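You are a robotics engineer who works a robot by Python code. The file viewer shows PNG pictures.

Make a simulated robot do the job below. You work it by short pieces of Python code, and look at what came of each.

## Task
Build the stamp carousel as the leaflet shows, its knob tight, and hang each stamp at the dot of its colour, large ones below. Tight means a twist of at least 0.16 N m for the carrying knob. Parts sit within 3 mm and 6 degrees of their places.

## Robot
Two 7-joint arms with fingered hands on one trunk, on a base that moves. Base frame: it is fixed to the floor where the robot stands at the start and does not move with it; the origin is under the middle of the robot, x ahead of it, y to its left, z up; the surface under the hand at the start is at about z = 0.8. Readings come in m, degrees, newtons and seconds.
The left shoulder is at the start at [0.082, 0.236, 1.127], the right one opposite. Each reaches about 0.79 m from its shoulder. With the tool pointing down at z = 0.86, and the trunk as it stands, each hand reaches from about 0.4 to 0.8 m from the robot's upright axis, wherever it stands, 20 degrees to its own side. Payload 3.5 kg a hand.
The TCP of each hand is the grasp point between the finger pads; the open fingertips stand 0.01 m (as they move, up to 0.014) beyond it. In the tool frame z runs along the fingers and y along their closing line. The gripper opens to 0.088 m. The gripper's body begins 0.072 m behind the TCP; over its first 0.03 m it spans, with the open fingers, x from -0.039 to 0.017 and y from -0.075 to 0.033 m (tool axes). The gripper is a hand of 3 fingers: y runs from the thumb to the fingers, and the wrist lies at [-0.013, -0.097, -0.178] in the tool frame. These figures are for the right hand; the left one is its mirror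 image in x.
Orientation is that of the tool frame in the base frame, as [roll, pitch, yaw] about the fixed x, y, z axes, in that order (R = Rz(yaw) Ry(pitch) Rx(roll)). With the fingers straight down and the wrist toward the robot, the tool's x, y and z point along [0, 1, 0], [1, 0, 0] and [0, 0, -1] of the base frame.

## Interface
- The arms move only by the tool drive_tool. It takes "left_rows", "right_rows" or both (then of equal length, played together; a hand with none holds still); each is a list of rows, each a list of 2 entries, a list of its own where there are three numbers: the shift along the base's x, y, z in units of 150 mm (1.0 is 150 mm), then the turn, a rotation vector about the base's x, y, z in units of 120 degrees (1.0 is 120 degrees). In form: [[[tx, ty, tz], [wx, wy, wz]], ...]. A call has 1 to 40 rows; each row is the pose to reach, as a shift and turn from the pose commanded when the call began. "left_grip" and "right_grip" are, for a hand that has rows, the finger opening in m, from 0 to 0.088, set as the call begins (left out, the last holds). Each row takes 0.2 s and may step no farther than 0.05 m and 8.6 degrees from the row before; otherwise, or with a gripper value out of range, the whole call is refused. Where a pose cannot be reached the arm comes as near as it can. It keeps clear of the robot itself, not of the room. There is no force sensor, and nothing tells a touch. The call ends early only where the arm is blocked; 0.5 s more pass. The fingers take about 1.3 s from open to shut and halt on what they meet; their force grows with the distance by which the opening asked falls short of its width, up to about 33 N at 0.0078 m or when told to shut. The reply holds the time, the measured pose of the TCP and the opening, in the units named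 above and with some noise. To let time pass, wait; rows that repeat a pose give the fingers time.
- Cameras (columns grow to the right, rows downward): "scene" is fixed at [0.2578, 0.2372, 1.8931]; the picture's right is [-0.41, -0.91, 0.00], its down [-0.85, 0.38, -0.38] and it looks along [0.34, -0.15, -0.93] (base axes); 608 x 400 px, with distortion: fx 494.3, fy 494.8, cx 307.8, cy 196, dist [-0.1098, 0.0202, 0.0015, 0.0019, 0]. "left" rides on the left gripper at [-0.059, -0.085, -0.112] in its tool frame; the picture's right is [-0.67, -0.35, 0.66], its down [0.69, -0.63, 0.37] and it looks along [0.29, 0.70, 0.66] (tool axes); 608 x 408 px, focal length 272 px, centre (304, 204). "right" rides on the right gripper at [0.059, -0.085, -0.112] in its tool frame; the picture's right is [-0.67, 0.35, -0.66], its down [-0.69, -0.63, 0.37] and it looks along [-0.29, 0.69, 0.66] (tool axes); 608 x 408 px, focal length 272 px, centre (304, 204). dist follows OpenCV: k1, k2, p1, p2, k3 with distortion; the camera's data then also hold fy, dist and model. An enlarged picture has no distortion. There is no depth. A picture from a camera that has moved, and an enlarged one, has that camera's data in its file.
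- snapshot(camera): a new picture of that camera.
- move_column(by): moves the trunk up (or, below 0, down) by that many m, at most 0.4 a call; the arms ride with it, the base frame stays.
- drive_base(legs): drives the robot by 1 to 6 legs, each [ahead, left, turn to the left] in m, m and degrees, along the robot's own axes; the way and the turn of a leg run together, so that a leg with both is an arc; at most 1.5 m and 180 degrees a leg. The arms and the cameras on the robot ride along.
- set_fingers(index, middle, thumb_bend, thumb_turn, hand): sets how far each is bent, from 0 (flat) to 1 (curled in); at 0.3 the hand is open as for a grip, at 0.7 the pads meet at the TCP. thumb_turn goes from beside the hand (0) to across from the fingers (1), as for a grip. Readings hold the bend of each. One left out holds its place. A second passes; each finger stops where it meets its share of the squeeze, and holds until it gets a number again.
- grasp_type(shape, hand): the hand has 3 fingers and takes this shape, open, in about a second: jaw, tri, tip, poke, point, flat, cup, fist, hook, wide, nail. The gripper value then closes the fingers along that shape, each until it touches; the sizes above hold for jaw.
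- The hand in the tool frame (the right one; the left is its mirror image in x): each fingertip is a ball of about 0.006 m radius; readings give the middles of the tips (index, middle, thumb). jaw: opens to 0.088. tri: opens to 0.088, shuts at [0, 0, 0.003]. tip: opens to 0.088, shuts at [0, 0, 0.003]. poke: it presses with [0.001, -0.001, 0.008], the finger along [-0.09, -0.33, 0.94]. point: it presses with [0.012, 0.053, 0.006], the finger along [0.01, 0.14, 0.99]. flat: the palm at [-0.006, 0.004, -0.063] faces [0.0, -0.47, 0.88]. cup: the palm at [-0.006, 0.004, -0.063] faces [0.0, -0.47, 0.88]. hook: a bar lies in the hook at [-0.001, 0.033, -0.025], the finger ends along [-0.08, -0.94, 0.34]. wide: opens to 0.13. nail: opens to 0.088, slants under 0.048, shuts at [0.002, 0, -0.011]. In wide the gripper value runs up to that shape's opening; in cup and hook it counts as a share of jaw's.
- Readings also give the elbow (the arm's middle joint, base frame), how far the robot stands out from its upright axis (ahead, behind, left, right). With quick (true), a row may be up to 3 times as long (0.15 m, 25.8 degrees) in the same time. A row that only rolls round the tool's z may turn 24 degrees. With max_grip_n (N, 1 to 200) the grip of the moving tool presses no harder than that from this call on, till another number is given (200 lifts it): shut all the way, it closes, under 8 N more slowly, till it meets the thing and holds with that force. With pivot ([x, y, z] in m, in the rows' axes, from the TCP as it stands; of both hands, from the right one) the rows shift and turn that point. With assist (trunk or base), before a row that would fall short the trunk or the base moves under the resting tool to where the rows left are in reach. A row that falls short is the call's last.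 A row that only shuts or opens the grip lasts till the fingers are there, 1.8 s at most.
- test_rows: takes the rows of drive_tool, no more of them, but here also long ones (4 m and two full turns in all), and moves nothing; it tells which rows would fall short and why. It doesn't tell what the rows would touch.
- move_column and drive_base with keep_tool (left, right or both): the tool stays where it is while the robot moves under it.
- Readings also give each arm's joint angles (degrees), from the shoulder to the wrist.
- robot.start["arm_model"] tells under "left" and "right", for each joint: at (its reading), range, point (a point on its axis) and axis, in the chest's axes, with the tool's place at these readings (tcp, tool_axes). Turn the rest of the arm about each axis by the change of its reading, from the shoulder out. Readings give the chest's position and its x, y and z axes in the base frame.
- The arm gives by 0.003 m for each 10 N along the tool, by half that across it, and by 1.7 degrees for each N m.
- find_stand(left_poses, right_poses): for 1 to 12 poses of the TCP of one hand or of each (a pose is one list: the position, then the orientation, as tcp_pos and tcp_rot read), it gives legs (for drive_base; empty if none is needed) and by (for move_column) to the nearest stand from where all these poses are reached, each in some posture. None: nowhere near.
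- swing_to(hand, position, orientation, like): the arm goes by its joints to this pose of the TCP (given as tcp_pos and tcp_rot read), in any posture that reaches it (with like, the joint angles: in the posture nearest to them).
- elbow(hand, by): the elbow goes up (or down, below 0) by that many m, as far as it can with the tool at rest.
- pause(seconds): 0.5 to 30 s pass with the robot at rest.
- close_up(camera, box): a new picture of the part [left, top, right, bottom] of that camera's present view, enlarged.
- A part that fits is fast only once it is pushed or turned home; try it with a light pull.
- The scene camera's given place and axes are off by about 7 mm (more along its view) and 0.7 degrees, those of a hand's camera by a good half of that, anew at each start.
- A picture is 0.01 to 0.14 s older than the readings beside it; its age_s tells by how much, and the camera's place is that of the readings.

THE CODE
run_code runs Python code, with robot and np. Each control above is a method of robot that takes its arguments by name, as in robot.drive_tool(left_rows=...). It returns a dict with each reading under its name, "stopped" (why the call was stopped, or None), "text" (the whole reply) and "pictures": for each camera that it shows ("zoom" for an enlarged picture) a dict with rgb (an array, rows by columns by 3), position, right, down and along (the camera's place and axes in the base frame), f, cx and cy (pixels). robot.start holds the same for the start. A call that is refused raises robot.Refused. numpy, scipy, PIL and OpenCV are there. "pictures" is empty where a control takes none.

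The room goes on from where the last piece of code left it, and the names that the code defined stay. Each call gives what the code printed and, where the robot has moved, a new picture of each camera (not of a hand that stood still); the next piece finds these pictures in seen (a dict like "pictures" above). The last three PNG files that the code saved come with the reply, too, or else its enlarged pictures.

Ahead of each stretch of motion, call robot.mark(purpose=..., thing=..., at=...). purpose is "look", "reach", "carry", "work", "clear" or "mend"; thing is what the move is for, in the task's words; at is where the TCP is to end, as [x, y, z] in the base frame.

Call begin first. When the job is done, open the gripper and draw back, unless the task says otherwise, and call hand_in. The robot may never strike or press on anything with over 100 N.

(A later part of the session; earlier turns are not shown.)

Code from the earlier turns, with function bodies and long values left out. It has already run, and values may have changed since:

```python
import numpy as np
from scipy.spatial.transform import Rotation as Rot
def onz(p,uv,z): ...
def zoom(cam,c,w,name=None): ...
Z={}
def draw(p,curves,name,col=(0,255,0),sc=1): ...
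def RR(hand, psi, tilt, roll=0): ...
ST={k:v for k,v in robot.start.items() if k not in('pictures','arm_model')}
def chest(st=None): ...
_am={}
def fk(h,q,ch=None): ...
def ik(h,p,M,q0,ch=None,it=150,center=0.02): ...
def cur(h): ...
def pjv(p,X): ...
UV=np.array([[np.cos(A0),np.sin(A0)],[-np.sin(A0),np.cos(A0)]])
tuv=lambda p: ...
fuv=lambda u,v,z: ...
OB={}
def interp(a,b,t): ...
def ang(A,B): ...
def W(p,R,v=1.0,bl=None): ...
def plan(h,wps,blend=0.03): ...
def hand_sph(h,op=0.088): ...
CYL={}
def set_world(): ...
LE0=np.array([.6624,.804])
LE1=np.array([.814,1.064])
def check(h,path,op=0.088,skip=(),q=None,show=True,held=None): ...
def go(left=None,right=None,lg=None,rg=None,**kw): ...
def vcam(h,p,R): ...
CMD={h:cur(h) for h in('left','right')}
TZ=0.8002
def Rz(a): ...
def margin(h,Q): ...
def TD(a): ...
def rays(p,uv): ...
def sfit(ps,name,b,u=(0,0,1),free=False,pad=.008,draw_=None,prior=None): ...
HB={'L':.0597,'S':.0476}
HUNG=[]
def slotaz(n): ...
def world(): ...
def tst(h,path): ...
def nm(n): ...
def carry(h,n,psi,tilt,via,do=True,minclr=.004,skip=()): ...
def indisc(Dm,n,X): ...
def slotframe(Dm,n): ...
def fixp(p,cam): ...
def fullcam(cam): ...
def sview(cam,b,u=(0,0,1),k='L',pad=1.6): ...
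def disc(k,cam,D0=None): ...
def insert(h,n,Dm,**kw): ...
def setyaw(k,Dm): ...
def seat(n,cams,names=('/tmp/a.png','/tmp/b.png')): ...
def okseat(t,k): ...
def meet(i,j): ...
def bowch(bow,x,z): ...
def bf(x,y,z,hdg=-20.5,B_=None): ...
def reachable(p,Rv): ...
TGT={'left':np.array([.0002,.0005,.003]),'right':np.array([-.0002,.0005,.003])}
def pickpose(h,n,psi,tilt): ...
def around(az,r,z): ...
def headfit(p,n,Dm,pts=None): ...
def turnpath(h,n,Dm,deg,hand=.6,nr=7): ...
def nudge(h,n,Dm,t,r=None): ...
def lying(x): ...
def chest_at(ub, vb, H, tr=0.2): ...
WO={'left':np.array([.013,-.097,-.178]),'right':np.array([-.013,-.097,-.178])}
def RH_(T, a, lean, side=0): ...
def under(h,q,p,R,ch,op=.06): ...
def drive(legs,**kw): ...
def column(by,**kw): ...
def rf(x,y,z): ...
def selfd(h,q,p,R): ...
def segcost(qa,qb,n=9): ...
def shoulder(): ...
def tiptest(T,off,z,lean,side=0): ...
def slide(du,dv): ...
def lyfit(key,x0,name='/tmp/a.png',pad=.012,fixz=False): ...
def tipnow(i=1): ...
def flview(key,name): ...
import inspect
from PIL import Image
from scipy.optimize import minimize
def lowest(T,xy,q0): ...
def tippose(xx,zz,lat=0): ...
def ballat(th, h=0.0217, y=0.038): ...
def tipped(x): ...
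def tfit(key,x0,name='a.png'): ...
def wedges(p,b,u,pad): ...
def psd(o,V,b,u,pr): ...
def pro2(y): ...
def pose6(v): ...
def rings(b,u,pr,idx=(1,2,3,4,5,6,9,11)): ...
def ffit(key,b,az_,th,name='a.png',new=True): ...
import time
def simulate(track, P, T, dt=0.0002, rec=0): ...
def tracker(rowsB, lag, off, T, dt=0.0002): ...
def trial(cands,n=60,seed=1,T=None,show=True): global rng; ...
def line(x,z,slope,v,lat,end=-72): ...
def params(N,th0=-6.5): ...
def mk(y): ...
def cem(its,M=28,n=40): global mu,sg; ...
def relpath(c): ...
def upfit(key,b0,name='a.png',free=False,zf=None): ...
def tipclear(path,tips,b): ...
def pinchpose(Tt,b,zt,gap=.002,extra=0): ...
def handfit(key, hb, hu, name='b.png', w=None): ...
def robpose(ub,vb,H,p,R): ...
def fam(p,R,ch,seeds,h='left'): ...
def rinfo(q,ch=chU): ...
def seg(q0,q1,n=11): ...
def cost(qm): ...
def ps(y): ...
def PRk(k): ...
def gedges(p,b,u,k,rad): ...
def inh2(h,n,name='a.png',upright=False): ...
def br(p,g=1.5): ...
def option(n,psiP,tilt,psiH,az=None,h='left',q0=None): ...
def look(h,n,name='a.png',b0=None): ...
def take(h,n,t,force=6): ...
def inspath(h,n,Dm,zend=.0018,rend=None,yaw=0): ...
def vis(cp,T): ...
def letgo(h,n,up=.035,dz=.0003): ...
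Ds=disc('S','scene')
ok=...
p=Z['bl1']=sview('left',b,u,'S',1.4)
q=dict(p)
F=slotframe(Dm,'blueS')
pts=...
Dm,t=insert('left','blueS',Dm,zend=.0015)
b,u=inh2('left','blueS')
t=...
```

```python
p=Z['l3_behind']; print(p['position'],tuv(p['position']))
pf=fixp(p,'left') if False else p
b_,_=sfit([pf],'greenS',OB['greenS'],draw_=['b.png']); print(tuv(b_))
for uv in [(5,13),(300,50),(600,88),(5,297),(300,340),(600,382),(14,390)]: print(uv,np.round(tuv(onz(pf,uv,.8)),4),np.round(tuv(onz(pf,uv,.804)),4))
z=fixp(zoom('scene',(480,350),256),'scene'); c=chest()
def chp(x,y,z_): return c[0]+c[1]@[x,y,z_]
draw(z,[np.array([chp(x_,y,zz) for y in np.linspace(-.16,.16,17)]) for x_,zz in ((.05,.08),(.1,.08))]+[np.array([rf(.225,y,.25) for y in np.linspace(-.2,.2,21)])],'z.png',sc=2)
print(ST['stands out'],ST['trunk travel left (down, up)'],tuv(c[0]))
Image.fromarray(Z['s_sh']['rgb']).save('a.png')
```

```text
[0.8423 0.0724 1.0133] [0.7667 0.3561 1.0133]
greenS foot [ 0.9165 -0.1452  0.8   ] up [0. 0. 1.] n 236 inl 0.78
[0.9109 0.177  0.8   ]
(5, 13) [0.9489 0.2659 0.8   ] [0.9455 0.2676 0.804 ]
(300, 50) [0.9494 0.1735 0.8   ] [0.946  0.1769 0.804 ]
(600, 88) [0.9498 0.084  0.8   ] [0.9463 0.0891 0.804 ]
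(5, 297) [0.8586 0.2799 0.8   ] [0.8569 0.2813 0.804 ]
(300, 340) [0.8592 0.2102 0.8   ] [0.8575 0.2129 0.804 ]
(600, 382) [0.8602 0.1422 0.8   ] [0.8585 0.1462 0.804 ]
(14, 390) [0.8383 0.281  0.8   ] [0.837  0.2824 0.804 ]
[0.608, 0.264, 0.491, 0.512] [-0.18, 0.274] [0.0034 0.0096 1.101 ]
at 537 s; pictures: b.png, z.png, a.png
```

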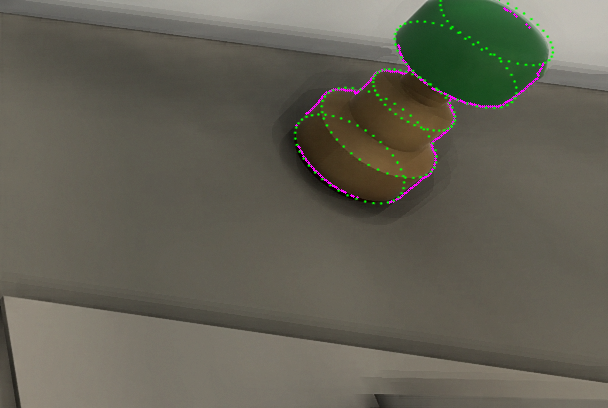

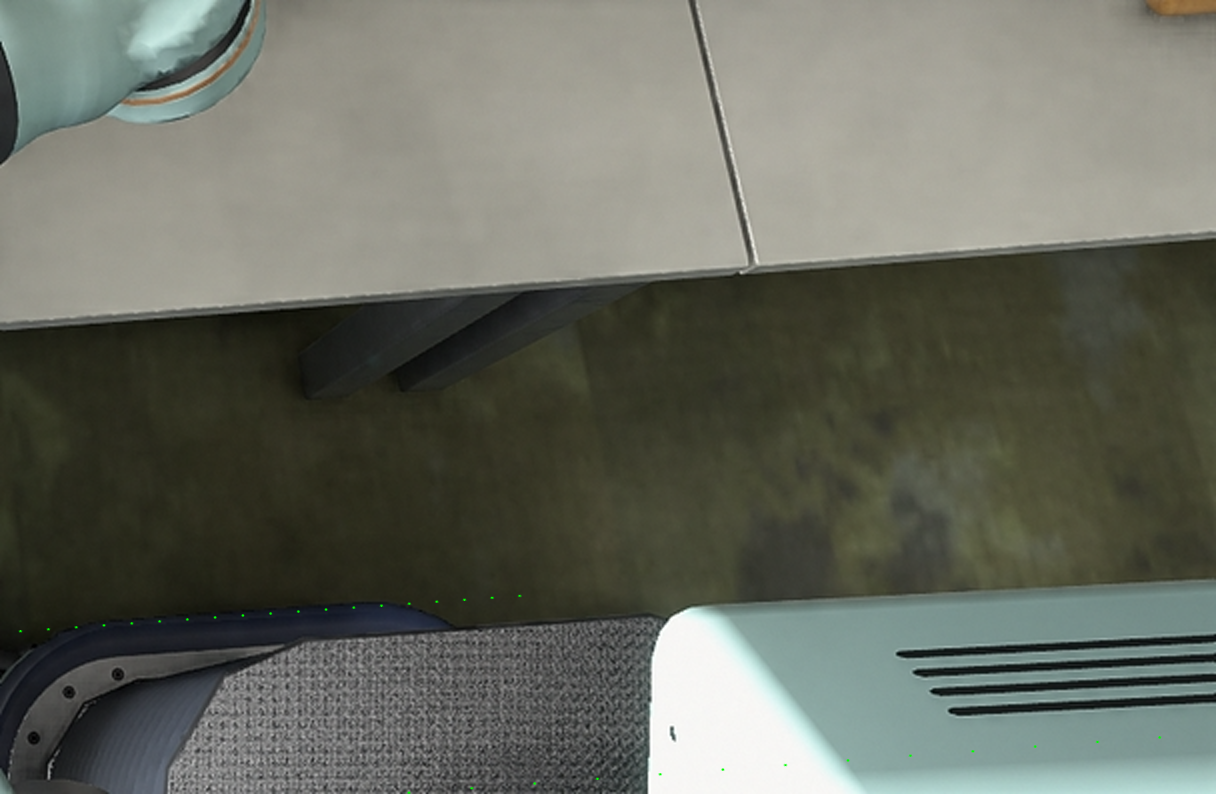

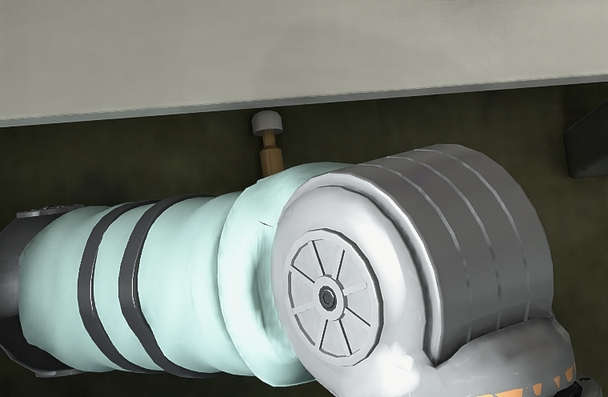

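```python
OB['greenS']=fuv(.9109,.177,.8); set_world()
STRUT=[np.array([.85,.804]),np.array([.775,.995]),(-.065,.2)]
def dists(C,r,skip=()):
    d={}
    for n,(x,y,z0,z1,R_) in CYL.items():
        if n in skip or n[:-2] in skip: continue
        a=np.hypot(C[:,0]-x,C[:,1]-y)-R_; b=np.maximum(z0-C[:,2],C[:,2]-z1)
        d[n]=np.hypot(np.maximum(a,0),np.maximum(b,0))+np.minimum(np.maximum(a,b),0)-r
    U=C[:,:2]@UV.T; u,v,z=U[:,0],U[:,1],C[:,2]
    d['table']=np.hypot(np.maximum(.327-u,0),np.maximum(z-TZ,0))+np.where(u>.327,np.minimum(z-TZ,0),0)-r
    d['lwall']=.66-v-r; d['bwall']=WALL-u-r
    d['sill']=np.hypot(np.hypot(np.maximum(u-.47,0),np.maximum(.61-v,0)),np.maximum(np.maximum(z-1.02,.94-z),0))-r
    for nme,(A0_,A1_,(v0,v1)) in (('leaflet',(LE0,LE1,(-.142,.281))),('strut',STRUT)):
        e=A1_-A0_; t=np.clip((np.c_[u,z]-A0_)@e/(e@e),0,1); dd=np.linalg.norm(np.c_[u,z]-A0_-t[:,None]*e,axis=1)
        d[nme]=np.hypot(dd,np.maximum(np.maximum(v-v1,v0-v),0))-r-.003
    d['tray']=np.hypot(np.hypot(np.maximum(v+.2,0),np.maximum(.55-u,0)),np.maximum(z-.835,0))-r
    return {k:a for k,a in d.items() if k not in skip}
WALL=.952
def body(h,q,p,R,op,ch=None):
    c,r=hand_sph(h,op); C=p+c@R.T
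    x,_,P,A=fk(h,q,ch); wr=p+R@WO[h]
    arm=[P[3]+(wr-P[3])*t for t in(0,.2,.4,.55,.7,.85)]+[P[1]+(P[3]-P[1])*t for t in(.3,.55,.8)]
    return np.r_[C,arm],np.r_[r,[.052,.046,.044,.042,.042,.044,.052,.05,.048]]
def RB2(h,ya,beta,lean):
    # tool y at base azimuth ya; beta raises the fingers' side; lean>0 tips the hand as in the usual grip (camera side up)
    s=1 if h=='left' else -1
    return TD(ya)@Rot.from_euler('y',-s*lean,degrees=True).as_matrix()@Rot.from_euler('x',-beta,degrees=True).as_matrix()
print(ang(RB2('left',70,0,25),RR('left',-20,65)),ang(RB2('right',-70,0,25),RR('right',20,65)),RB2('left',0,10,0)[:,1])
def evalpick(h,b,stand,ya,beta,lean,seeds,op=.04,skip=('greenS','table')):
    ch=chest_at(*stand); R=RB2(h,ya,beta,lean); p=b+[0,0,.0565]-R@TGT[h]; out=None
    for s_ in seeds:
        q,e,ea,P=ik(h,p,R,s_,ch,it=50,center=.002)
        if e>.001 or ea>.3: continue
        C,r=body(h,q,p,R,op,ch); dd=dists(C,r,skip); k=min(dd,key=lambda a:dd[a].min()); o=(round(float(dd[k].min()),3),k,int(dd[k].argmin()),np.round(q),round(margin(h,q[None]).min()),np.round(tuv(P[3]),2))
        if out is None or o[0]>out[0]: out=o
    return out
SEEDS=[[90,100,-90,50,-90,45,-120],[60,110,-60,50,-100,50,-150],[110,90,-120,45,-80,55,-130]]
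for stand in [(.08,.29,-45,.019),(.08,.29,-30,.019)]:
    print(stand)
    for ya in (-100,-85,-70):
        for beta in (5,15):
            for lean in (0,10): print('  ',ya,beta,lean,evalpick('left',OB['greenS'],stand,ya,beta,lean,SEEDS))
```

```text
8.652075228207651e-15 8.652075228207651e-15 [0.9848 0.     0.1736]
(0.08, 0.29, -45, 0.019)
   -100 5 0 None
   -100 5 10 None
   -100 15 0 None
   -100 15 10 None
   -85 5 0 None
   -85 5 10 None
   -85 15 0 None
   -85 15 10 None
   -70 5 0 None
   -70 5 10 None
   -70 15 0 None
   -70 15 10 None
(0.08, 0.29, -30, 0.019)
   -100 5 0 None
   -100 5 10 None
   -100 15 0 None
   -100 15 10 None
   -85 5 0 None
   -85 5 10 None
   -85 15 0 None
   -85 15 10 None
   -70 5 0 None
   -70 5 10 None
   -70 15 0 None
   -70 15 10 None
at 537 s; pictures: none, as the robot has not moved
```

```python
stand=(.08,.29,-45,.019); ch=chest_at(*stand); print(tuv(ch[0]+ch[1]@_am['left']['pt'][1]))
c=chest(); c2=chest_at(-.028,.01,-.4,.019); print(c[0]-c2[0],ang(c[1],c2[1]))
r3=np.random.default_rng(0); lo,hi=_am['left']['rng'].T
for ya,beta,lean in [(-85,15,0),(-70,15,0),(-70,15,10)]:
    R=RB2('left',ya,beta,lean); p=OB['greenS']+[0,0,.0565]-R@TGT['left']; w=p+R@WO['left']; print(ya,beta,lean,np.round(tuv(w),3),np.linalg.norm(w-(ch[0]+ch[1]@_am['left']['pt'][1])))
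    S_=[]
    for i in range(25):
        q,e,ea,P=ik('left',p,R,SEEDS[i] if i<3 else r3.uniform(lo,hi)*.8,ch,it=80,center=.002); S_.append((round(e,4),round(ea,1),np.round(q),np.round(tuv(P[3]),2)))
    for s_ in S_[:3]+sorted(S_,key=lambda a:a[0])[:6]: print('   ',s_)
```

```text
[0.3084 0.3943 1.1049]
[ 0.0009 -0.0006 -0.0005] 0.1105147782421055
-85 15 0 [0.863 0.31  1.006] 0.5695057724127269
    (np.float64(0.0393), np.float64(13.3), array([  79.,   83.,  -93.,   77.,  -96.,    7., -171.]), array([0.6 , 0.47, 1.13]))
    (np.float64(0.0291), np.float64(15.3), array([  84.,   85., -100.,   76.,  -93.,    5., -171.]), array([0.6 , 0.47, 1.14]))
    (np.float64(0.0292), np.float64(15.2), array([  91.,   84., -112.,   76.,  -87.,    1., -171.]), array([0.6 , 0.46, 1.15]))
    (np.float64(0.0), np.float64(0.0), array([ 93.,  38., 135.,  41., -31., -81., -74.]), array([0.59, 0.28, 1.09]))
    (np.float64(0.0), np.float64(0.0), array([ 55.,  60., -20.,  41., -99.,  61., 113.]), array([0.6 , 0.42, 1.02]))
    (np.float64(0.0), np.float64(0.0), array([  55.,   47.,   17.,   41., -139.,   77.,  105.]), array([0.59, 0.38, 0.98]))
    (np.float64(0.0), np.float64(0.0), array([ 56.,  44.,  25.,  41.,  78., -81., -32.]), array([0.58, 0.37, 0.98]))
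    (np.float64(0.0), np.float64(0.0), array([  88.,   69., -119.,   41., -154.,  -43.,  -72.]), array([0.61, 0.4 , 1.11]))
    (np.float64(0.0), np.float64(0.0), array([ 54.,  52.,   2.,  41.,  96., -71., -32.]), array([0.59, 0.4 , 0.99]))
-70 15 0 [0.83  0.293 1.006] 0.5404881045985122
    (np.float64(0.0117), np.float64(5.6), array([  76.,   81.,  -87.,   70.,  -93.,   15., -171.]), array([0.6 , 0.46, 1.11]))
    (np.float64(0.0122), np.float64(5.4), array([  74.,   81.,  -84.,   70.,  -95.,   15., -171.]), array([0.6 , 0.47, 1.11]))
    (np.float64(0.0121), np.float64(5.4), array([  84.,   81., -100.,   70.,  -85.,   10., -171.]), array([0.6 , 0.45, 1.13]))
    (np.float64(0.0), np.float64(0.0), array([ 56.,  29.,  47.,  58.,  48., -84., -20.]), array([0.55, 0.32, 0.94]))
    (np.float64(0.0), np.float64(0.0), array([ 46.,  48.,  10.,  57.,  73., -67.,  -8.]), array([0.57, 0.41, 0.96]))
    (np.float64(0.0), np.float64(0.0), array([ 60.,  74., -55.,  58., 112., -32., -10.]), array([0.6 , 0.46, 1.06]))
    (np.float64(0.0), np.float64(0.0), array([ 91.,  23., 115.,  58., 125.,  80.,  71.]), array([0.56, 0.23, 1.06]))
    (np.float64(0.0), np.float64(0.0), array([  98.,   73., -130.,   58.,   20.,   18.,   95.]), array([0.61, 0.41, 1.15]))
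    (np.float64(0.0), np.float64(0.0), array([  49.,   41.,   23.,   57., -156.,   74.,  128.]), array([0.56, 0.38, 0.94]))
-70 15 10 [0.85  0.31  1.002] 0.5576387455305349
    (np.float64(0.0248), np.float64(8.9), array([  74.,   82.,  -85.,   72.,  -84.,   13., -171.]), array([0.6 , 0.47, 1.11]))
    (np.float64(0.0211), np.float64(9.6), array([  65.,   82.,  -72.,   71.,  -92.,   18., -171.]), array([0.6 , 0.48, 1.1 ]))
    (np.float64(0.0206), np.float64(9.9), array([  63.,   82.,  -68.,   71.,  -94.,   19., -171.]), array([0.6 , 0.48, 1.09]))
    (np.float64(0.0), np.float64(0.0), array([ 62.,  72., -58.,  49., 136., -38., -23.]), array([0.6 , 0.45, 1.06]))
    (np.float64(0.0), np.float64(0.0), array([  52.,   43.,   24.,   48., -149.,   76.,  126.]), array([0.57, 0.38, 0.96]))
    (np.float64(0.0), np.float64(0.0), array([  90.,   72., -120.,   49., -155.,  -31.,  -61.]), array([0.61, 0.41, 1.12]))
    (np.float64(0.0), np.float64(0.0), array([ 52.,  64., -26.,  48., -96.,  50., 141.]), array([0.59, 0.44, 1.02]))
    (np.float64(0.0), np.float64(0.0), array([  82.,   74., -102.,   49.,  -13.,   30.,  116.]), array([0.61, 0.42, 1.11]))
    (np.float64(0.0), np.float64(0.0), array([ 69.,  27.,  75.,  49.,  32., -91., -29.]), array([0.56, 0.29, 0.98]))
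at 537 s; pictures: none, as the robot has not moved
```

```python
SA=[[88,72,-119,45,-150,-40,-70],[100,68,-135,45,-135,-45,-75]]
for stand in [(.08,.29,-45,.019),(.08,.29,-32,.019)]:
    print(stand)
    for ya in (-95,-85,-75):
        for beta in (8,15,22):
            for lean in (0,10): print('  ',ya,beta,lean,evalpick('left',OB['greenS'],stand,ya,beta,lean,SA))
```

```text
(0.08, 0.29, -45, 0.019)
   -95 8 0 None
   -95 8 10 None
   -95 15 0 None
   -95 15 10 None
   -95 22 0 (0.009, 'bwall', 11, array([  78.,   61., -110.,   18., -141.,  -67.,  -75.]), 16, array([0.61, 0.37, 1.06]))
   -95 22 10 None
   -85 8 0 (-0.009, 'leaflet', 23, array([  92.,   64., -129.,   34., -154.,  -49.,  -62.]), 10, array([0.61, 0.37, 1.11]))
   -85 8 10 None
   -85 15 0 (0.005, 'leaflet', 23, array([  89.,   69., -122.,   41., -150.,  -43.,  -74.]), 14, array([0.61, 0.39, 1.12]))
   -85 15 10 None
   -85 22 0 (0.015, 'bwall', 4, array([  84.,   72., -113.,   45., -144.,  -40.,  -86.]), 20, array([0.61, 0.42, 1.11]))
   -85 22 10 (0.002, 'bwall', 11, array([  80.,   65., -112.,   28., -140.,  -57.,  -68.]), 24, array([0.61, 0.39, 1.08]))
   -75 8 0 (-0.026, 'leaflet', 23, array([  99.,   67., -136.,   47., -157.,  -33.,  -60.]), 7, array([0.61, 0.38, 1.14]))
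   -75 8 10 (-0.004, 'leaflet', 22, array([  90.,   63., -129.,   31., -151.,  -51.,  -49.]), 13, array([0.61, 0.37, 1.11]))
   -75 15 0 (-0.01, 'leaflet', 23, array([  95.,   72., -127.,   54., -152.,  -25.,  -75.]), 12, array([0.61, 0.41, 1.14]))
   -75 15 10 (0.004, 'bwall', 11, array([  89.,   69., -123.,   42., -147.,  -41.,  -63.]), 17, array([0.61, 0.4 , 1.12]))
   -75 22 0 (0.006, 'leaflet', 23, array([  86.,   76., -112.,   58., -145.,  -21.,  -92.]), 19, array([0.61, 0.43, 1.12]))
   -75 22 10 (0.009, 'bwall', 4, array([  84.,   73., -114.,   49., -142.,  -34.,  -78.]), 22, array([0.61, 0.42, 1.11]))
(0.08, 0.29, -32, 0.019)
   -95 8 0 None
   -95 8 10 None
   -95 15 0 None
   -95 15 10 None
   -95 22 0 None
   -95 22 10 None
   -85 8 0 None
   -85 8 10 None
   -85 15 0 None
   -85 15 10 None
   -85 22 0 None
   -85 22 10 None
   -75 8 0 None
   -75 8 10 None
   -75 15 0 (-0.014, 'leaflet', 23, array([  92.,   42., -129.,   22., -152.,  -41.,  -58.]), 12, array([0.57, 0.38, 1.08]))
   -75 15 10 None
   -75 22 0 (0.002, 'leaflet', 23, array([  91.,   49., -119.,   34., -148.,  -31.,  -76.]), 16, array([0.58, 0.41, 1.09]))
   -75 22 10 None
at 537 s; pictures: none, as the robot has not moved
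```

```python
STAND=(.08,.29,-45,.019); chN=chest_at(*STAND)
def chk(h,Qs,ch,op=.04,skip=(),held=None,extra=None):
    best={}
    for i,q in enumerate(Qs):
        x,R,P,A=fk(h,q,ch); C,r=body(h,q,x,R,op,ch)
        if held is not None: C=np.r_[C,x+held[0]@R.T]; r=np.r_[r,held[1]]
        for n,d in dists(C,r,skip).items():
            j=int(d.argmin())
            if n not in best or d[j]<best[n][0]: best[n]=(round(float(d[j]),3),i,j)
    return sorted(best.items(),key=lambda a:a[1][0])[:4]
Rpk=RB2('left',-85,22,2); ppk=OB['greenS']+[0,0,.0565]-Rpk@TGT['left']; qpk=ik('left',ppk,Rpk,SA[0],chN,it=80,center=.002)[0]
pre=fuv(.885,.31,.915); qpre,e,_,P=ik('left',pre,Rpk,qpk,chN,it=80,center=.002); print(np.round(qpk),np.round(qpre),e,chk('left',[qpre],chN))
c=vcam('left',pre,Rpk); print('cam',np.round(tuv(c['position']),3),np.round(pjv(c,np.array([fuv(.91,v,.83) for v in (.177,.07,-.03,-.12)]))))
p0,R0=CMD['left']; qn=np.array(ST['left_joint angles']); hh_=ST['robot x, y, heading'][2]
for pr_,ps_,tl_ in [((.42,.44,1.10),-80,65),((.42,.46,1.08),-70,75),((.40,.48,1.08),-60,80),((.42,.46,1.08),-85,80)]:
    Rw=RR('left',ps_,tl_); pw=rf(*pr_); qw,e,_,_=ik('left',pw,Rw,qn,it=60,center=.002)
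    cl=[chk('left',[qw],chest_at(-.028+.108*f,.01+.28*f,-45*f,.019))[0] for f in np.linspace(0,1,6)]
    Qs=[qw*(1-f)+qpre*f for f in np.linspace(0,1,15)]; X=np.array([tuv(fk('left',q,chN)[0]) for q in Qs])
    print(pr_,ps_,np.round(qw),'%.4f'%e,min(cl,key=lambda a:a[1][0]),'swing',chk('left',Qs,chN)[:2]); print(np.round(X[::2],2).tolist())
```

```text
[  84.   71. -115.   43. -142.  -43.  -83.] [  90.   94. -118.   61. -146.  -49.  -84.] 2.877641378262457e-06 [('bwall', (0.038, 0, 11)), ('leaflet', (0.079, 0, 11)), ('lwall', (0.092, 0, 18)), ('table', (0.097, 0, 2))]
cam [0.783 0.396 0.989] [[378. 202.]
 [381. 148.]
 [383. 113.]
 [384.  91.]]
(0.42, 0.44, 1.1) -80 [ 136.  130. -103.  121. -111.   81. -145.] 0.0000 ('lwall', (-0.033, 0, 18)) swing [('lwall', (-0.032, 0, 18)), ('bwall', (-0.004, 10, 1))]
[[0.69, 0.3, 1.1], [0.77, 0.3, 1.1], [0.84, 0.3, 1.1], [0.89, 0.3, 1.09], [0.92, 0.3, 1.07], [0.92, 0.29, 1.04], [0.91, 0.29, 0.98], [0.89, 0.31, 0.91]]
(0.42, 0.46, 1.08) -70 [ 137.  127. -105.  123. -128.   92. -139.] 0.0000 ('lwall', (-0.024, 0, 18)) swing [('lwall', (-0.021, 0, 18)), ('bwall', (-0.003, 10, 1))]
[[0.7, 0.32, 1.08], [0.78, 0.31, 1.08], [0.84, 0.31, 1.08], [0.89, 0.3, 1.08], [0.92, 0.29, 1.06], [0.92, 0.29, 1.02], [0.91, 0.29, 0.97], [0.89, 0.31, 0.91]]
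(0.4, 0.48, 1.08) -60 [ 138.  127. -105.  124. -139.  106. -138.] 0.0000 ('lwall', (-0.024, 0, 18)) swing [('lwall', (-0.02, 0, 18)), ('bwall', (-0.008, 10, 1))]
[[0.7, 0.35, 1.08], [0.78, 0.34, 1.08], [0.85, 0.33, 1.08], [0.89, 0.31, 1.08], [0.92, 0.3, 1.05], [0.93, 0.29, 1.02], [0.92, 0.29, 0.97], [0.89, 0.31, 0.91]]
(0.42, 0.46, 1.08) -85 [ 136.  126. -105.  119. -120.   88. -157.] 0.0000 ('lwall', (-0.023, 0, 18)) swing [('lwall', (-0.02, 0, 18)), ('bwall', (-0.007, 10, 1))]
[[0.7, 0.32, 1.08], [0.78, 0.31, 1.08], [0.85, 0.31, 1.08], [0.89, 0.31, 1.08], [0.92, 0.3, 1.06], [0.93, 0.29, 1.02], [0.92, 0.29, 0.97], [0.89, 0.31, 0.91]]
at 537 s; pictures: none, as the robot has not moved
```

```python
def ridecost(y,show=False):
    Rw=RR('left',y[3],y[4]); pw=rf(*y[:3]); qw,e,_,_=ik('left',pw,Rw,qn,it=25,center=.002)
    pre=fuv(*y[5:8]); qp,e2,_,_=ik('left',pre,Rpk,qpk,chN,it=25,center=.002)
    cl=min([chk('left',[qw],chest_at(-.028+.108*f,.01+.28*f,-45*f,.019))[0] for f in np.linspace(0,1,5)],key=lambda a:a[1][0])
    Qs=[qw*(1-f)+qp*f for f in np.linspace(0,1,9)]; sw=chk('left',Qs,chN)
    if show: print(np.round(y,3),np.round(qw),np.round(qp),cl,sw[:3]); print(np.round([tuv(fk('left',q,chN)[0]) for q in Qs],2).tolist()); return qw,qp
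    return -min(cl[1][0],sw[0][1][0],.045)+e*5+e2*5+.02*np.linalg.norm(pw-p0)+.03*np.linalg.norm(pre-ppk)+.00005*ang(Rw,R0)+.001*max(0,12-margin('left',np.array([qw,qp])).min())
y0=np.array([.46,.33,1.11,-80,65,.86,.35,.93]); sc=np.array([.03,.04,.02,12,8,.02,.02,.02]); t0=time.time()
s=minimize(lambda z:ridecost(y0+z*sc),np.zeros(8),method='Nelder-Mead',options=dict(maxfev=350,initial_simplex=np.r_[[np.zeros(8)],np.eye(8)])); yR=y0+s.x*sc; qw,qpre=ridecost(yR,True); print(time.time()-t0)
```

```text
[  0.48    0.299   1.152 -97.225  65.767   0.851   0.375   0.935] [ 144.  106. -107.  116. -100.   74. -139.] [  93.  107. -119.   71. -152.  -51.  -83.] ('lwall', (0.039, 0, 18)) [('bwall', (0.032, 6, 1)), ('leaflet', (0.032, 5, 8)), ('lwall', (0.038, 8, 18))]
[[0.63, 0.16, 1.15], [0.71, 0.16, 1.15], [0.78, 0.17, 1.14], [0.83, 0.18, 1.13], [0.87, 0.21, 1.11], [0.89, 0.24, 1.08], [0.89, 0.27, 1.04], [0.88, 0.32, 0.99], [0.85, 0.37, 0.93]]
7.488309144973755
at 537 s; pictures: none, as the robot has not moved
```

```python
w=letgo('left','blueS'); Rw=RR('left',yR[3],yR[4]); pw=rf(*yR[:3])
path=plan('left',[w,W(pw,Rw,1)]); Q,e,b=check('left',path,.038,skip=('blueS',))
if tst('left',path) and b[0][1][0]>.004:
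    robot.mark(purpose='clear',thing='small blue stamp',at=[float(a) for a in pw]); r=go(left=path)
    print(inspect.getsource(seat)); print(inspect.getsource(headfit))
```

```text
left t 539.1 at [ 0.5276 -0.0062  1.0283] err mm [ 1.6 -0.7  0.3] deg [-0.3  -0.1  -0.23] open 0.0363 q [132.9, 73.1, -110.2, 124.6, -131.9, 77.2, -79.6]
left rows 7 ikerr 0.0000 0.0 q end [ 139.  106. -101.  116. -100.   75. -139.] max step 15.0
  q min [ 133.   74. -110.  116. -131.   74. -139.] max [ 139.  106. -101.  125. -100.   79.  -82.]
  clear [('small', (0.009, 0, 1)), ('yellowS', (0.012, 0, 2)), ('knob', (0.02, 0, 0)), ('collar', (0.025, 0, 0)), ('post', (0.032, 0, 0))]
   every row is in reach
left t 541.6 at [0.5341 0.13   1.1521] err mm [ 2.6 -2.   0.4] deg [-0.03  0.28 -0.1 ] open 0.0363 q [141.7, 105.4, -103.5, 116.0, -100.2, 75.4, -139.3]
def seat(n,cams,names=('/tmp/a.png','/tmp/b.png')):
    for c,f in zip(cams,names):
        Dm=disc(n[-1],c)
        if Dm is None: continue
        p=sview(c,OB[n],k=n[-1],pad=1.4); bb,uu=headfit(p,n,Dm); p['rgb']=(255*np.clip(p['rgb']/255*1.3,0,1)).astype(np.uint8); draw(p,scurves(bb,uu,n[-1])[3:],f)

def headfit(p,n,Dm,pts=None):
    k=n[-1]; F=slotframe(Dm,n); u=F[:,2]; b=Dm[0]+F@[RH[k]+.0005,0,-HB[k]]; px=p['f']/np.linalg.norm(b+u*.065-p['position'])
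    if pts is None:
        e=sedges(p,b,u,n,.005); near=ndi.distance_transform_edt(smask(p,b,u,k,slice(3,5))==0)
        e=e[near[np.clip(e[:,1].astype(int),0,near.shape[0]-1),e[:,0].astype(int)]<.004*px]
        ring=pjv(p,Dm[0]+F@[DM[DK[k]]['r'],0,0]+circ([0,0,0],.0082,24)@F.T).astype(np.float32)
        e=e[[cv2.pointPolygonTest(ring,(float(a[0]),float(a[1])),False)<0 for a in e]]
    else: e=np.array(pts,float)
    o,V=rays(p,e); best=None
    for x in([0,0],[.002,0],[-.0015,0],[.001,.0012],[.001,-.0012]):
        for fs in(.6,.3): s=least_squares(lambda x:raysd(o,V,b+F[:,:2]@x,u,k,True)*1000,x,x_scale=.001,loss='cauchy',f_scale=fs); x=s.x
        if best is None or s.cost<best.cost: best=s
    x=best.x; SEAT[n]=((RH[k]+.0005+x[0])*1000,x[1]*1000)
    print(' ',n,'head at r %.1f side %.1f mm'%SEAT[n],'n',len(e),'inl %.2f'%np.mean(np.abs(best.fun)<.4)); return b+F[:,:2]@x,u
at 542 s; pictures: scene, left
```

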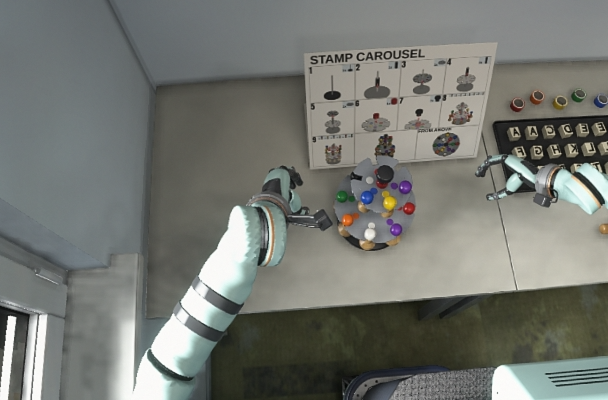

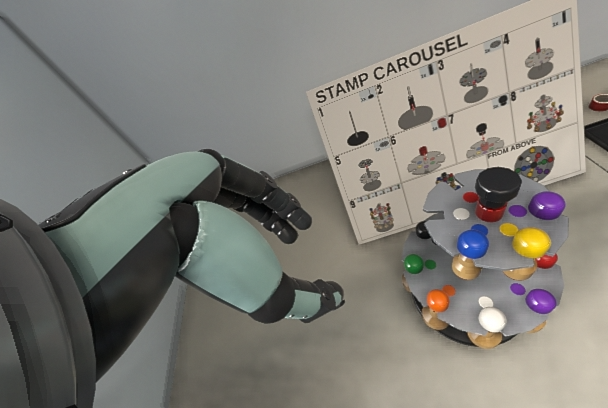

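```python
Ds=disc('S','left'); setyaw('S',Ds)
if Ds is not None:
    for n in ('purpleS','yellowS','blueS'): headfit(sview('left',OB[n],k='S',pad=1.4),n,Ds)
z=zoom('left',(490,250),230); Image.fromarray(z['rgb']).save('a.png')
def arcleg(u_,v_,H):
    bx,by,hh_=ST['robot x, y, heading']; th=np.radians(H-20-hh_); Dd=(Rz(-hh_)@(fuv(u_,v_,0)-[bx,by,0]))[:2]
    if abs(th)<1e-3: return [Dd[0],Dd[1],np.degrees(th)]
    Vm=np.array([[np.sin(th),-(1-np.cos(th))],[1-np.cos(th),np.sin(th)]])/th; al=np.linalg.solve(Vm,Dd); return [al[0],al[1],np.degrees(th)]
def arcsweep(leg,n=7):
    bx,by,hh_=ST['robot x, y, heading']; tr=.2+ST['trunk travel left (down, up)'][0]
    for f in np.linspace(0,1,n)[1:]:
        th=np.radians(leg[2])*f; Vm=np.array([[np.sin(th),-(1-np.cos(th))],[1-np.cos(th),np.sin(th)]])/th if abs(th)>1e-6 else np.eye(2); P=tuv(np.array([bx,by,0])+Rz(hh_)@np.r_[Vm@leg[:2]*f,0]); H=hh_+20+leg[2]*f; ch=chest_at(P[0],P[1],H,tr)
        cs=np.array([P+Rz(H)@[a,b,0] for a in (.23,-.265) for b in (.21,-.21)]); cf=np.array([P+Rz(H)@[a,b,0] for a,b in ((.205,.11),(.205,-.11),(.1,.18),(.1,-.18))])
        print(np.round(P[:2],3),round(H),'base vmax %.3f umax %.3f chest umax %.3f'%(cs[:,1].max(),cs[:,0].max(),cf[:,0].max()),[chk(h,[np.array(ST[h+'_joint angles'])],ch)[0] for h in ('left','right')])
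leg=arcleg(.08,.288,-45); print(leg); arcsweep(leg)
```

```text
too few dots ['purple']
[np.float64(-0.007819239102917557), np.float64(0.30579206039098766), np.float64(-44.6)]
[-0.026  0.061] -8 base vmax 0.305 umax 0.231 chest umax 0.192 [('lwall', (0.062, 0, 18)), ('redL', (0.159, 0, 0))]
[-0.017  0.111] -15 base vmax 0.383 umax 0.260 chest umax 0.210 [('lwall', (0.042, 0, 18)), ('tray', (0.164, 0, 1))]
[-0.001  0.16 ] -23 base vmax 0.456 umax 0.292 chest umax 0.230 [('lwall', (0.032, 0, 18)), ('tray', (0.162, 0, 1))]
[0.02  0.206] -30 base vmax 0.521 umax 0.324 chest umax 0.253 [('lwall', (0.031, 0, 18)), ('tray', (0.166, 0, 1))]
[0.047 0.249] -38 base vmax 0.577 umax 0.358 chest umax 0.277 [('lwall', (0.039, 0, 18)), ('table', (0.174, 0, 1))]
[0.08  0.288] -45 base vmax 0.624 umax 0.391 chest umax 0.303 [('lwall', (0.057, 0, 18)), ('table', (0.174, 0, 1))]
at 542 s; pictures: a.png
```

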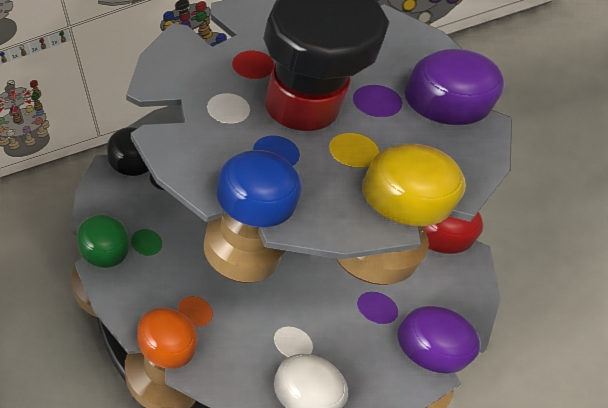

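```python
robot.mark(purpose='reach',thing='small green stamp',at=[float(a) for a in ppk])
r=drive([leg]); print(r['stopped'],ST['trunk travel left (down, up)'],np.round(tuv(cur('left')[0]),3),np.round(tuv(shoulder()),3))
qn=np.array(ST['left_joint angles']); chN=chest()
pre=fuv(.865,.34,.925); qpk=ik('left',ppk,Rpk,SA[0],chN,it=80,center=.002)[0]; qpre,e,_,_=ik('left',pre,Rpk,qpk,chN,it=40,center=.002); print(np.round(qpk),np.round(qpre),e)
for bump in (0,10,18):
    Qs=[qn*(1-f)+qpre*f+np.array([0,bump,0,bump,0,0,0])*np.sin(np.pi*f) for f in np.linspace(0,1,17)]; print(bump,chk('left',Qs,chN)); print(np.round([tuv(fk('left',q,chN)[0]) for q in Qs[::2]],2).tolist())
    x0,R0_,_,_=fk('left',qn); dp=CMD['left'][0]-x0; path=[(fk('left',q,chN)[0]+dp*(1-f),fk('left',q,chN)[1]) for q,f in zip(Qs[1:],np.linspace(0,1,17)[1:])]; tst('left',path+[(ppk,Rpk)])
```

```text
544.1 base u,v [0.0774 0.289 ] H -44.8 [0.608, 0.264, 0.582, 0.513]
None [-0.181, 0.274] [0.631 0.158 1.153] [0.306 0.391 1.105]
[  84.   70. -115.   41. -142.  -45.  -82.] [  91.  101. -118.   67. -149.  -50.  -84.] 8.178865765053861e-08
0 [('bwall', (0.023, 11, 1)), ('leaflet', (0.023, 11, 12)), ('lwall', (0.056, 0, 18)), ('knob', (0.104, 0, 2))]
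[[0.63, 0.16, 1.16], [0.71, 0.15, 1.15], [0.78, 0.16, 1.14], [0.83, 0.17, 1.13], [0.87, 0.19, 1.11], [0.89, 0.22, 1.07], [0.9, 0.25, 1.03], [0.89, 0.29, 0.98], [0.87, 0.34, 0.92]]
   every row is in reach
10 [('leaflet', (0.005, 10, 5)), ('lwall', (0.024, 8, 18)), ('bwall', (0.046, 13, 1)), ('strut', (0.09, 8, 2))]
[[0.63, 0.16, 1.16], [0.7, 0.16, 1.14], [0.75, 0.18, 1.13], [0.8, 0.2, 1.11], [0.84, 0.23, 1.09], [0.86, 0.25, 1.07], [0.87, 0.28, 1.03], [0.88, 0.3, 0.98], [0.87, 0.34, 0.92]]
   every row is in reach
18 [('lwall', (-0.006, 8, 18)), ('leaflet', (-0.001, 10, 2)), ('bwall', (0.057, 15, 4)), ('strut', (0.088, 8, 2))]
[[0.63, 0.16, 1.16], [0.69, 0.18, 1.13], [0.73, 0.2, 1.12], [0.77, 0.23, 1.1], [0.8, 0.25, 1.09], [0.83, 0.28, 1.06], [0.85, 0.29, 1.03], [0.86, 0.31, 0.98], [0.87, 0.34, 0.92]]
   every row is in reach
at 544 s; pictures: scene, right, left
```

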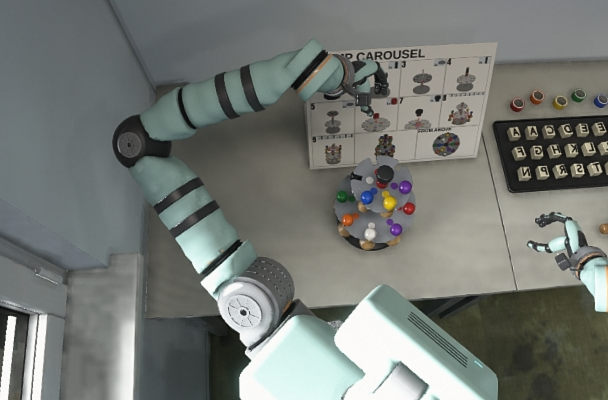

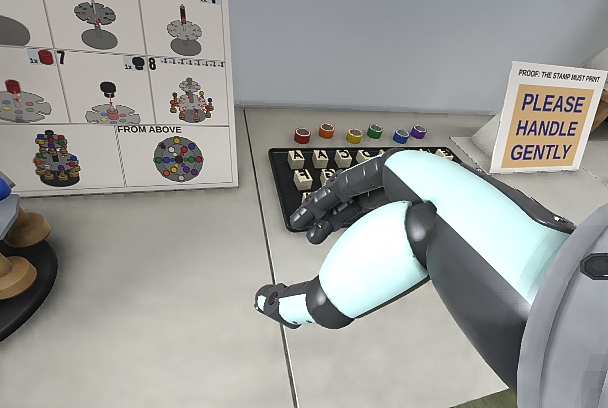

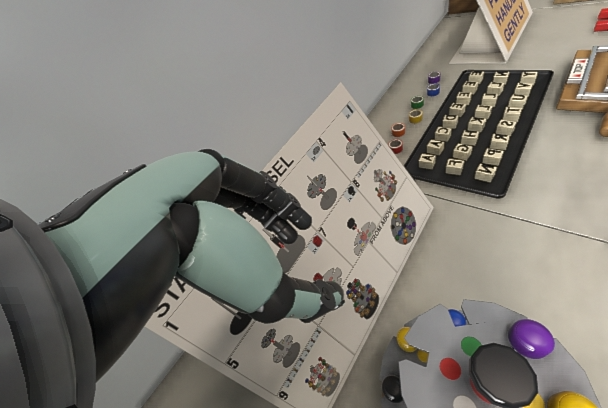

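```python
def jrows(h,qa,qb,pb,Rb,n=17,off=(0,0,0),dq=None,ease=True):
    F=np.linspace(0,1,n+1)[1:]
    if ease: s=np.r_[.4,.8,np.ones(n-4),.75,.35]; F=np.cumsum(s)/s.sum()
    xa,Ra,_,_=fk(h,qa); xb,Rb_,_,_=fk(h,qb); da=CMD[h][0]-xa; db=pb-xb; out=[]; Qs=[]
    ra=Rot.from_matrix(CMD[h][1]@Ra.T).as_rotvec(); rb=Rot.from_matrix(Rb@Rb_.T).as_rotvec()
    for f in F:
        q=qa*(1-f)+qb*f+(0 if dq is None else np.array(dq)*np.sin(np.pi*f)); x,R,_,_=fk(h,q); Qs.append(q)
        out.append((x+da*(1-f)+db*f+np.array(off)*np.sin(np.pi*f),Rot.from_rotvec(ra*(1-f)+rb*f).as_matrix()@R))
    return out,Qs
def stepok(h,path):
    P=[CMD[h]]+path; return max(np.linalg.norm(a[0]-b[0]) for a,b in zip(P[:-1],P[1:])),max(ang(a[1],b[1]) for a,b in zip(P[:-1],P[1:]))
best=None
for d1 in (0,4,8):
  for d2 in (0,8,14):
    for d3 in (0,-8,8):
        path,Qs=jrows('left',qn,qpre,pre,Rpk,17,dq=[d1,d2,d3,4,0,0,0]); b=chk('left',Qs,chN)
        if best is None or b[0][1][0]>best[0][0][1][0]: best=(b,(d1,d2,d3),path)
print(best[:2]); path=best[2]; print(stepok('left',path))
if tst('left',path+[(ppk,Rpk)]) and best[0][0][1][0]>.02:
    r=go(left=path,lg=.042,max_grip_n=10); print(ST['trunk travel left (down, up)'],np.round(tuv(ST['left_elbow']),3))
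    Z['bh1']=fixp(zoom('left',(400,150),300),'left'); Image.fromarray(br(Z['bh1'],1.3)).resize((1216,800)).save('a.png')
```

```text
([('bwall', (0.03, 12, 1)), ('lwall', (0.034, 7, 18)), ('leaflet', (0.046, 13, 10)), ('table', (0.107, 16, 2))], (8, 8, 8))
(np.float64(0.06255014164462776), np.float64(9.207588794516628))
   every row is in reach
Traceback (most recent call last):
  File "code323", line 21, in <module>
    r=go(left=path,lg=.042,max_grip_n=10); print(ST['trunk travel left (down, up)'],np.round(tuv(ST['left_elbow']),3))
  File "code31", line 106, in go
    r=upd(robot.drive_tool(**args,**kw))
          ~~~~~~~~~~~~~~~~^^^^^^^^^^^^^
Refused: row 14 steps farther than a row can; nothing moved
at 544 s; pictures: scene
```

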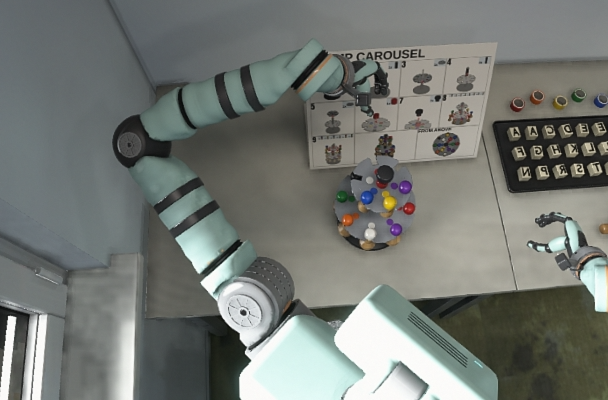

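```python
def resamp(h,path,v=.9):
    P=[CMD[h]]+list(path); ds=np.array([max(np.linalg.norm(a[0]-b[0])/.046,ang(a[1],b[1])/8.0,1e-9) for a,b in zip(P[:-1],P[1:])]); S_=np.r_[0,np.cumsum(ds)]
    n=int(np.ceil(S_[-1]/v+1.6)); s=np.r_[.45,.85,np.ones(max(0,n-4)),.75,.35]; s=np.cumsum(s)/s.sum()*S_[-1]; out=[]
    for a in s:
        i=min(np.searchsorted(S_,a,side='right')-1,len(ds)-1); out.append(interp(P[i],P[i+1],min(1,(a-S_[i])/ds[i])))
    return out
path,Qs=jrows('left',qn,qpre,pre,Rpk,60,dq=[8,7,6,4,0,0,0],ease=False); path=resamp('left',path); print(len(path),stepok('left',path),chk('left',Qs,chN))
Q,e,b=check('left',path,.042)
if tst('left',path+[(ppk,Rpk)]) and b[0][1][0]>.015:
    r=go(left=path,lg=.042,max_grip_n=10); print(ST['trunk travel left (down, up)'],np.round(tuv(ST['left_elbow']),3))
    Z['bh1']=fixp(zoom('left',(400,150),300),'left'); Image.fromarray(br(Z['bh1'],1.3)).resize((1216,800)).save('a.png')
```

```text
17 (np.float64(0.041244636704194336), np.float64(7.174465353223989)) [('bwall', (0.031, 48, 1)), ('lwall', (0.037, 24, 18)), ('leaflet', (0.042, 50, 10)), ('table', (0.107, 59, 2))]
left rows 17 ikerr 0.0000 0.0 q end [  97.  100. -126.   67. -146.  -50.  -86.] max step 14.0
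  q min [  97.  100. -126.   67. -146.  -50. -138.] max [ 140.  110. -100.  114. -101.   72.  -86.]
  clear [('bwall', (0.03, 11, 1)), ('lwall', (0.039, 6, 18)), ('leaflet', (0.044, 11, 8)), ('table', (0.107, 16, 2)), ('knob', (0.114, 0, 2))]
   every row is in reach
left t 548.9 at [0.9297 0.0244 0.9241] err mm [ 0.6  0.8 -0.9] deg [-0.09 -0.11  0.2 ] open 0.0408 q [102.5, 101.2, -131.0, 68.4, -146.2, -49.4, -86.2]
[-0.181, 0.274] [0.557 0.54  1.182]
at 549 s; pictures: scene, left, a.png
```

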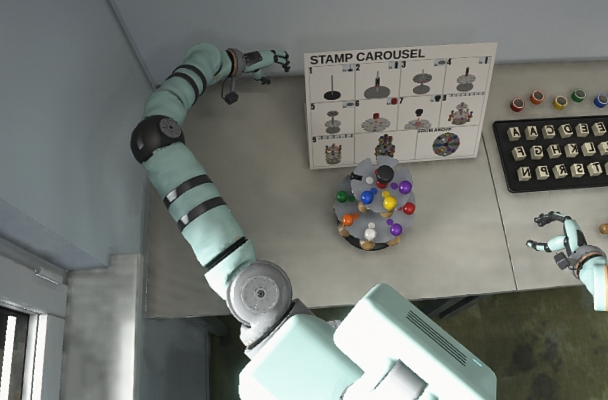

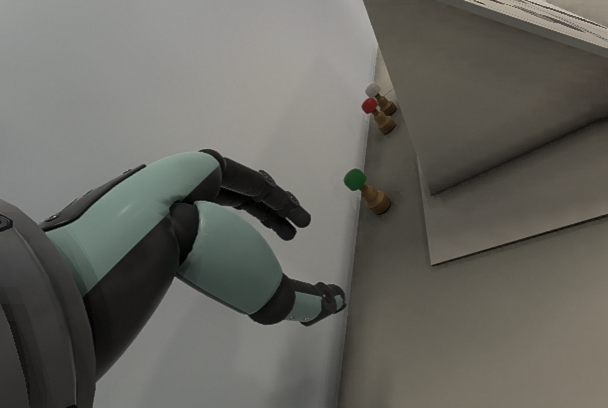

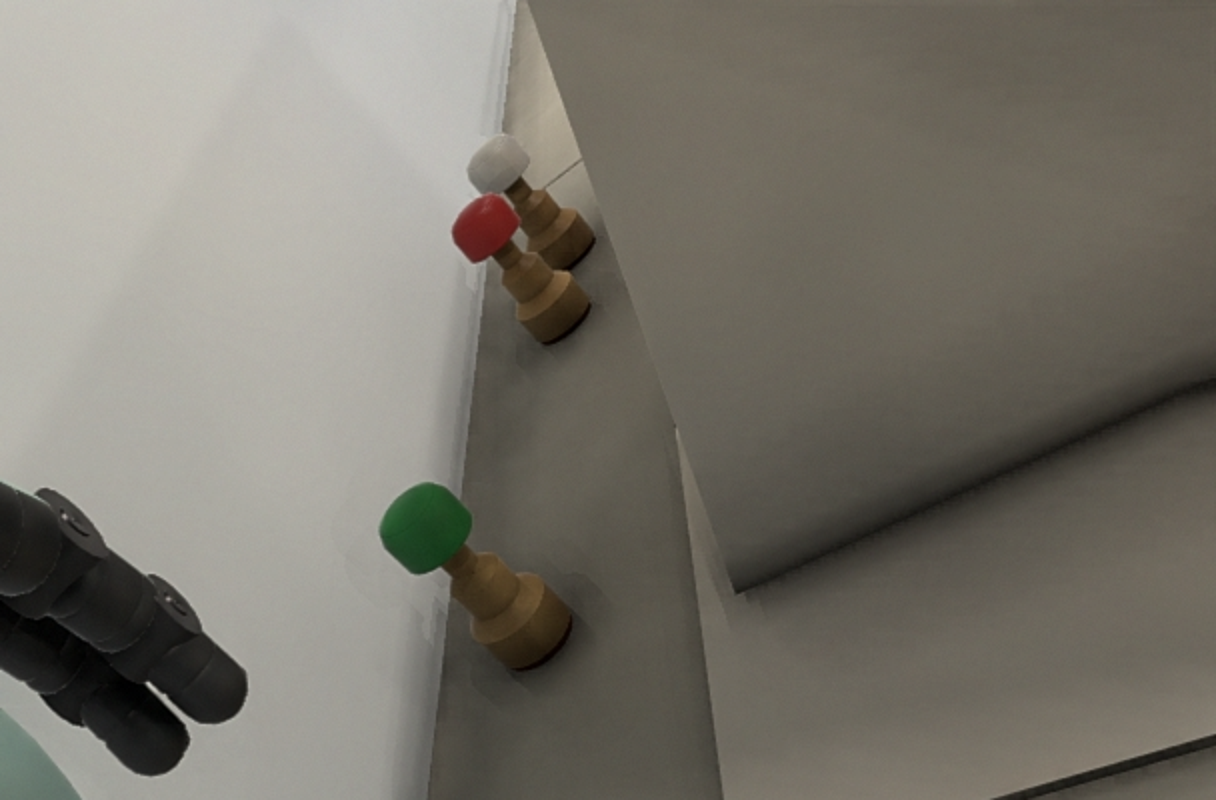

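```python
p=Z['bh1']; sc=np.array([608/1216,p['rgb'].shape[0]/800]); print(p['rgb'].shape)
def P2(a): return np.array(a)*[.5,400/800]
for nme,uv in [('rib rear foot',(737,592)),('rib foot 2',(1000,478)),('rib foot3',(1216,378)),('plate rear far',(678,428)),('plate rear near',(720,790)),('plate left',(1100,770))]: print(nme,np.round(tuv(onz(p,P2(uv),.804)),4))
for uv in [(430,780),(462,460),(485,270),(505,120)]: print('table back edge',np.round(tuv(onz(p,P2(uv),.8)),4))
vr=tuv(onz(p,P2((737,592)),.804))[1]
def onv(p,uv,v):
    o,V=rays(p,np.array([uv],float)); o=tuv(o); d=tuv(V[0]); return o+d*(v-o[1])/d[1]
for uv in [(737,592),(640,320),(527,0)]: print('rib edge',np.round(onv(p,P2(uv),vr),4))
pf=fullcam('left')
for uv in [(364,2),(378,45)]: print('rib edge',np.round(onv(pf,uv,vr),4))
for n,uv in (('greenS',(532,635)),('redS',(562,315)),('whiteS',(568,243))):
    OB[n]=onz(p,P2(uv),.8); look('left',n,name=n+'.png'); print(n,np.round(tuv(OB[n]),4))
set_world()
```

```text
(408, 608, 3)
rib rear foot [0.8465 0.1946 0.804 ]
rib foot 2 [0.7857 0.1959 0.804 ]
rib foot3 [0.7463 0.1949 0.804 ]
plate rear far [0.8569 0.1102 0.804 ]
plate rear near [0.8569 0.2548 0.804 ]
plate left [0.7896 0.2774 0.804 ]
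table back edge [0.9486 0.2113 0.8   ]
table back edge [0.9512 0.0417 0.8   ]
table back edge [ 0.9509 -0.1265  0.8   ]
table back edge [ 0.949  -0.3318  0.8   ]
rib edge [0.8465 0.1946 0.804 ]
rib edge [0.823  0.1946 0.8845]
rib edge [0.8031 0.1946 0.952 ]
rib edge [0.7936 0.1946 0.9829]
rib edge [0.8025 0.1946 0.9553]
greenS foot [ 0.9142 -0.1513  0.8   ] up [0. 0. 1.] n 137 inl 0.85
foot [ 0.9139 -0.1475  0.7995] inl 0.55 91 head in tool [-29.  131.3 127.9]
greenS [0.9092 0.1739 0.8   ]
redS foot [ 0.8423 -0.3231  0.8   ] up [0. 0. 1.] n 231 inl 0.59
foot [ 0.843  -0.3146  0.7995] inl 0.28 105 head in tool [-114.7  278.4  190.7]
redS [ 0.8998 -0.0073  0.8   ]
whiteS foot [ 0.82   -0.3761  0.8   ] up [0. 0. 1.] n 154 inl 0.47
foot [ 0.8207 -0.3712  0.7994] inl 0.30 132 head in tool [-142.   328.5  212.1]
whiteS [ 0.8982 -0.0681  0.8   ]
at 549 s; pictures: greenS.png, redS.png, whiteS.png
```

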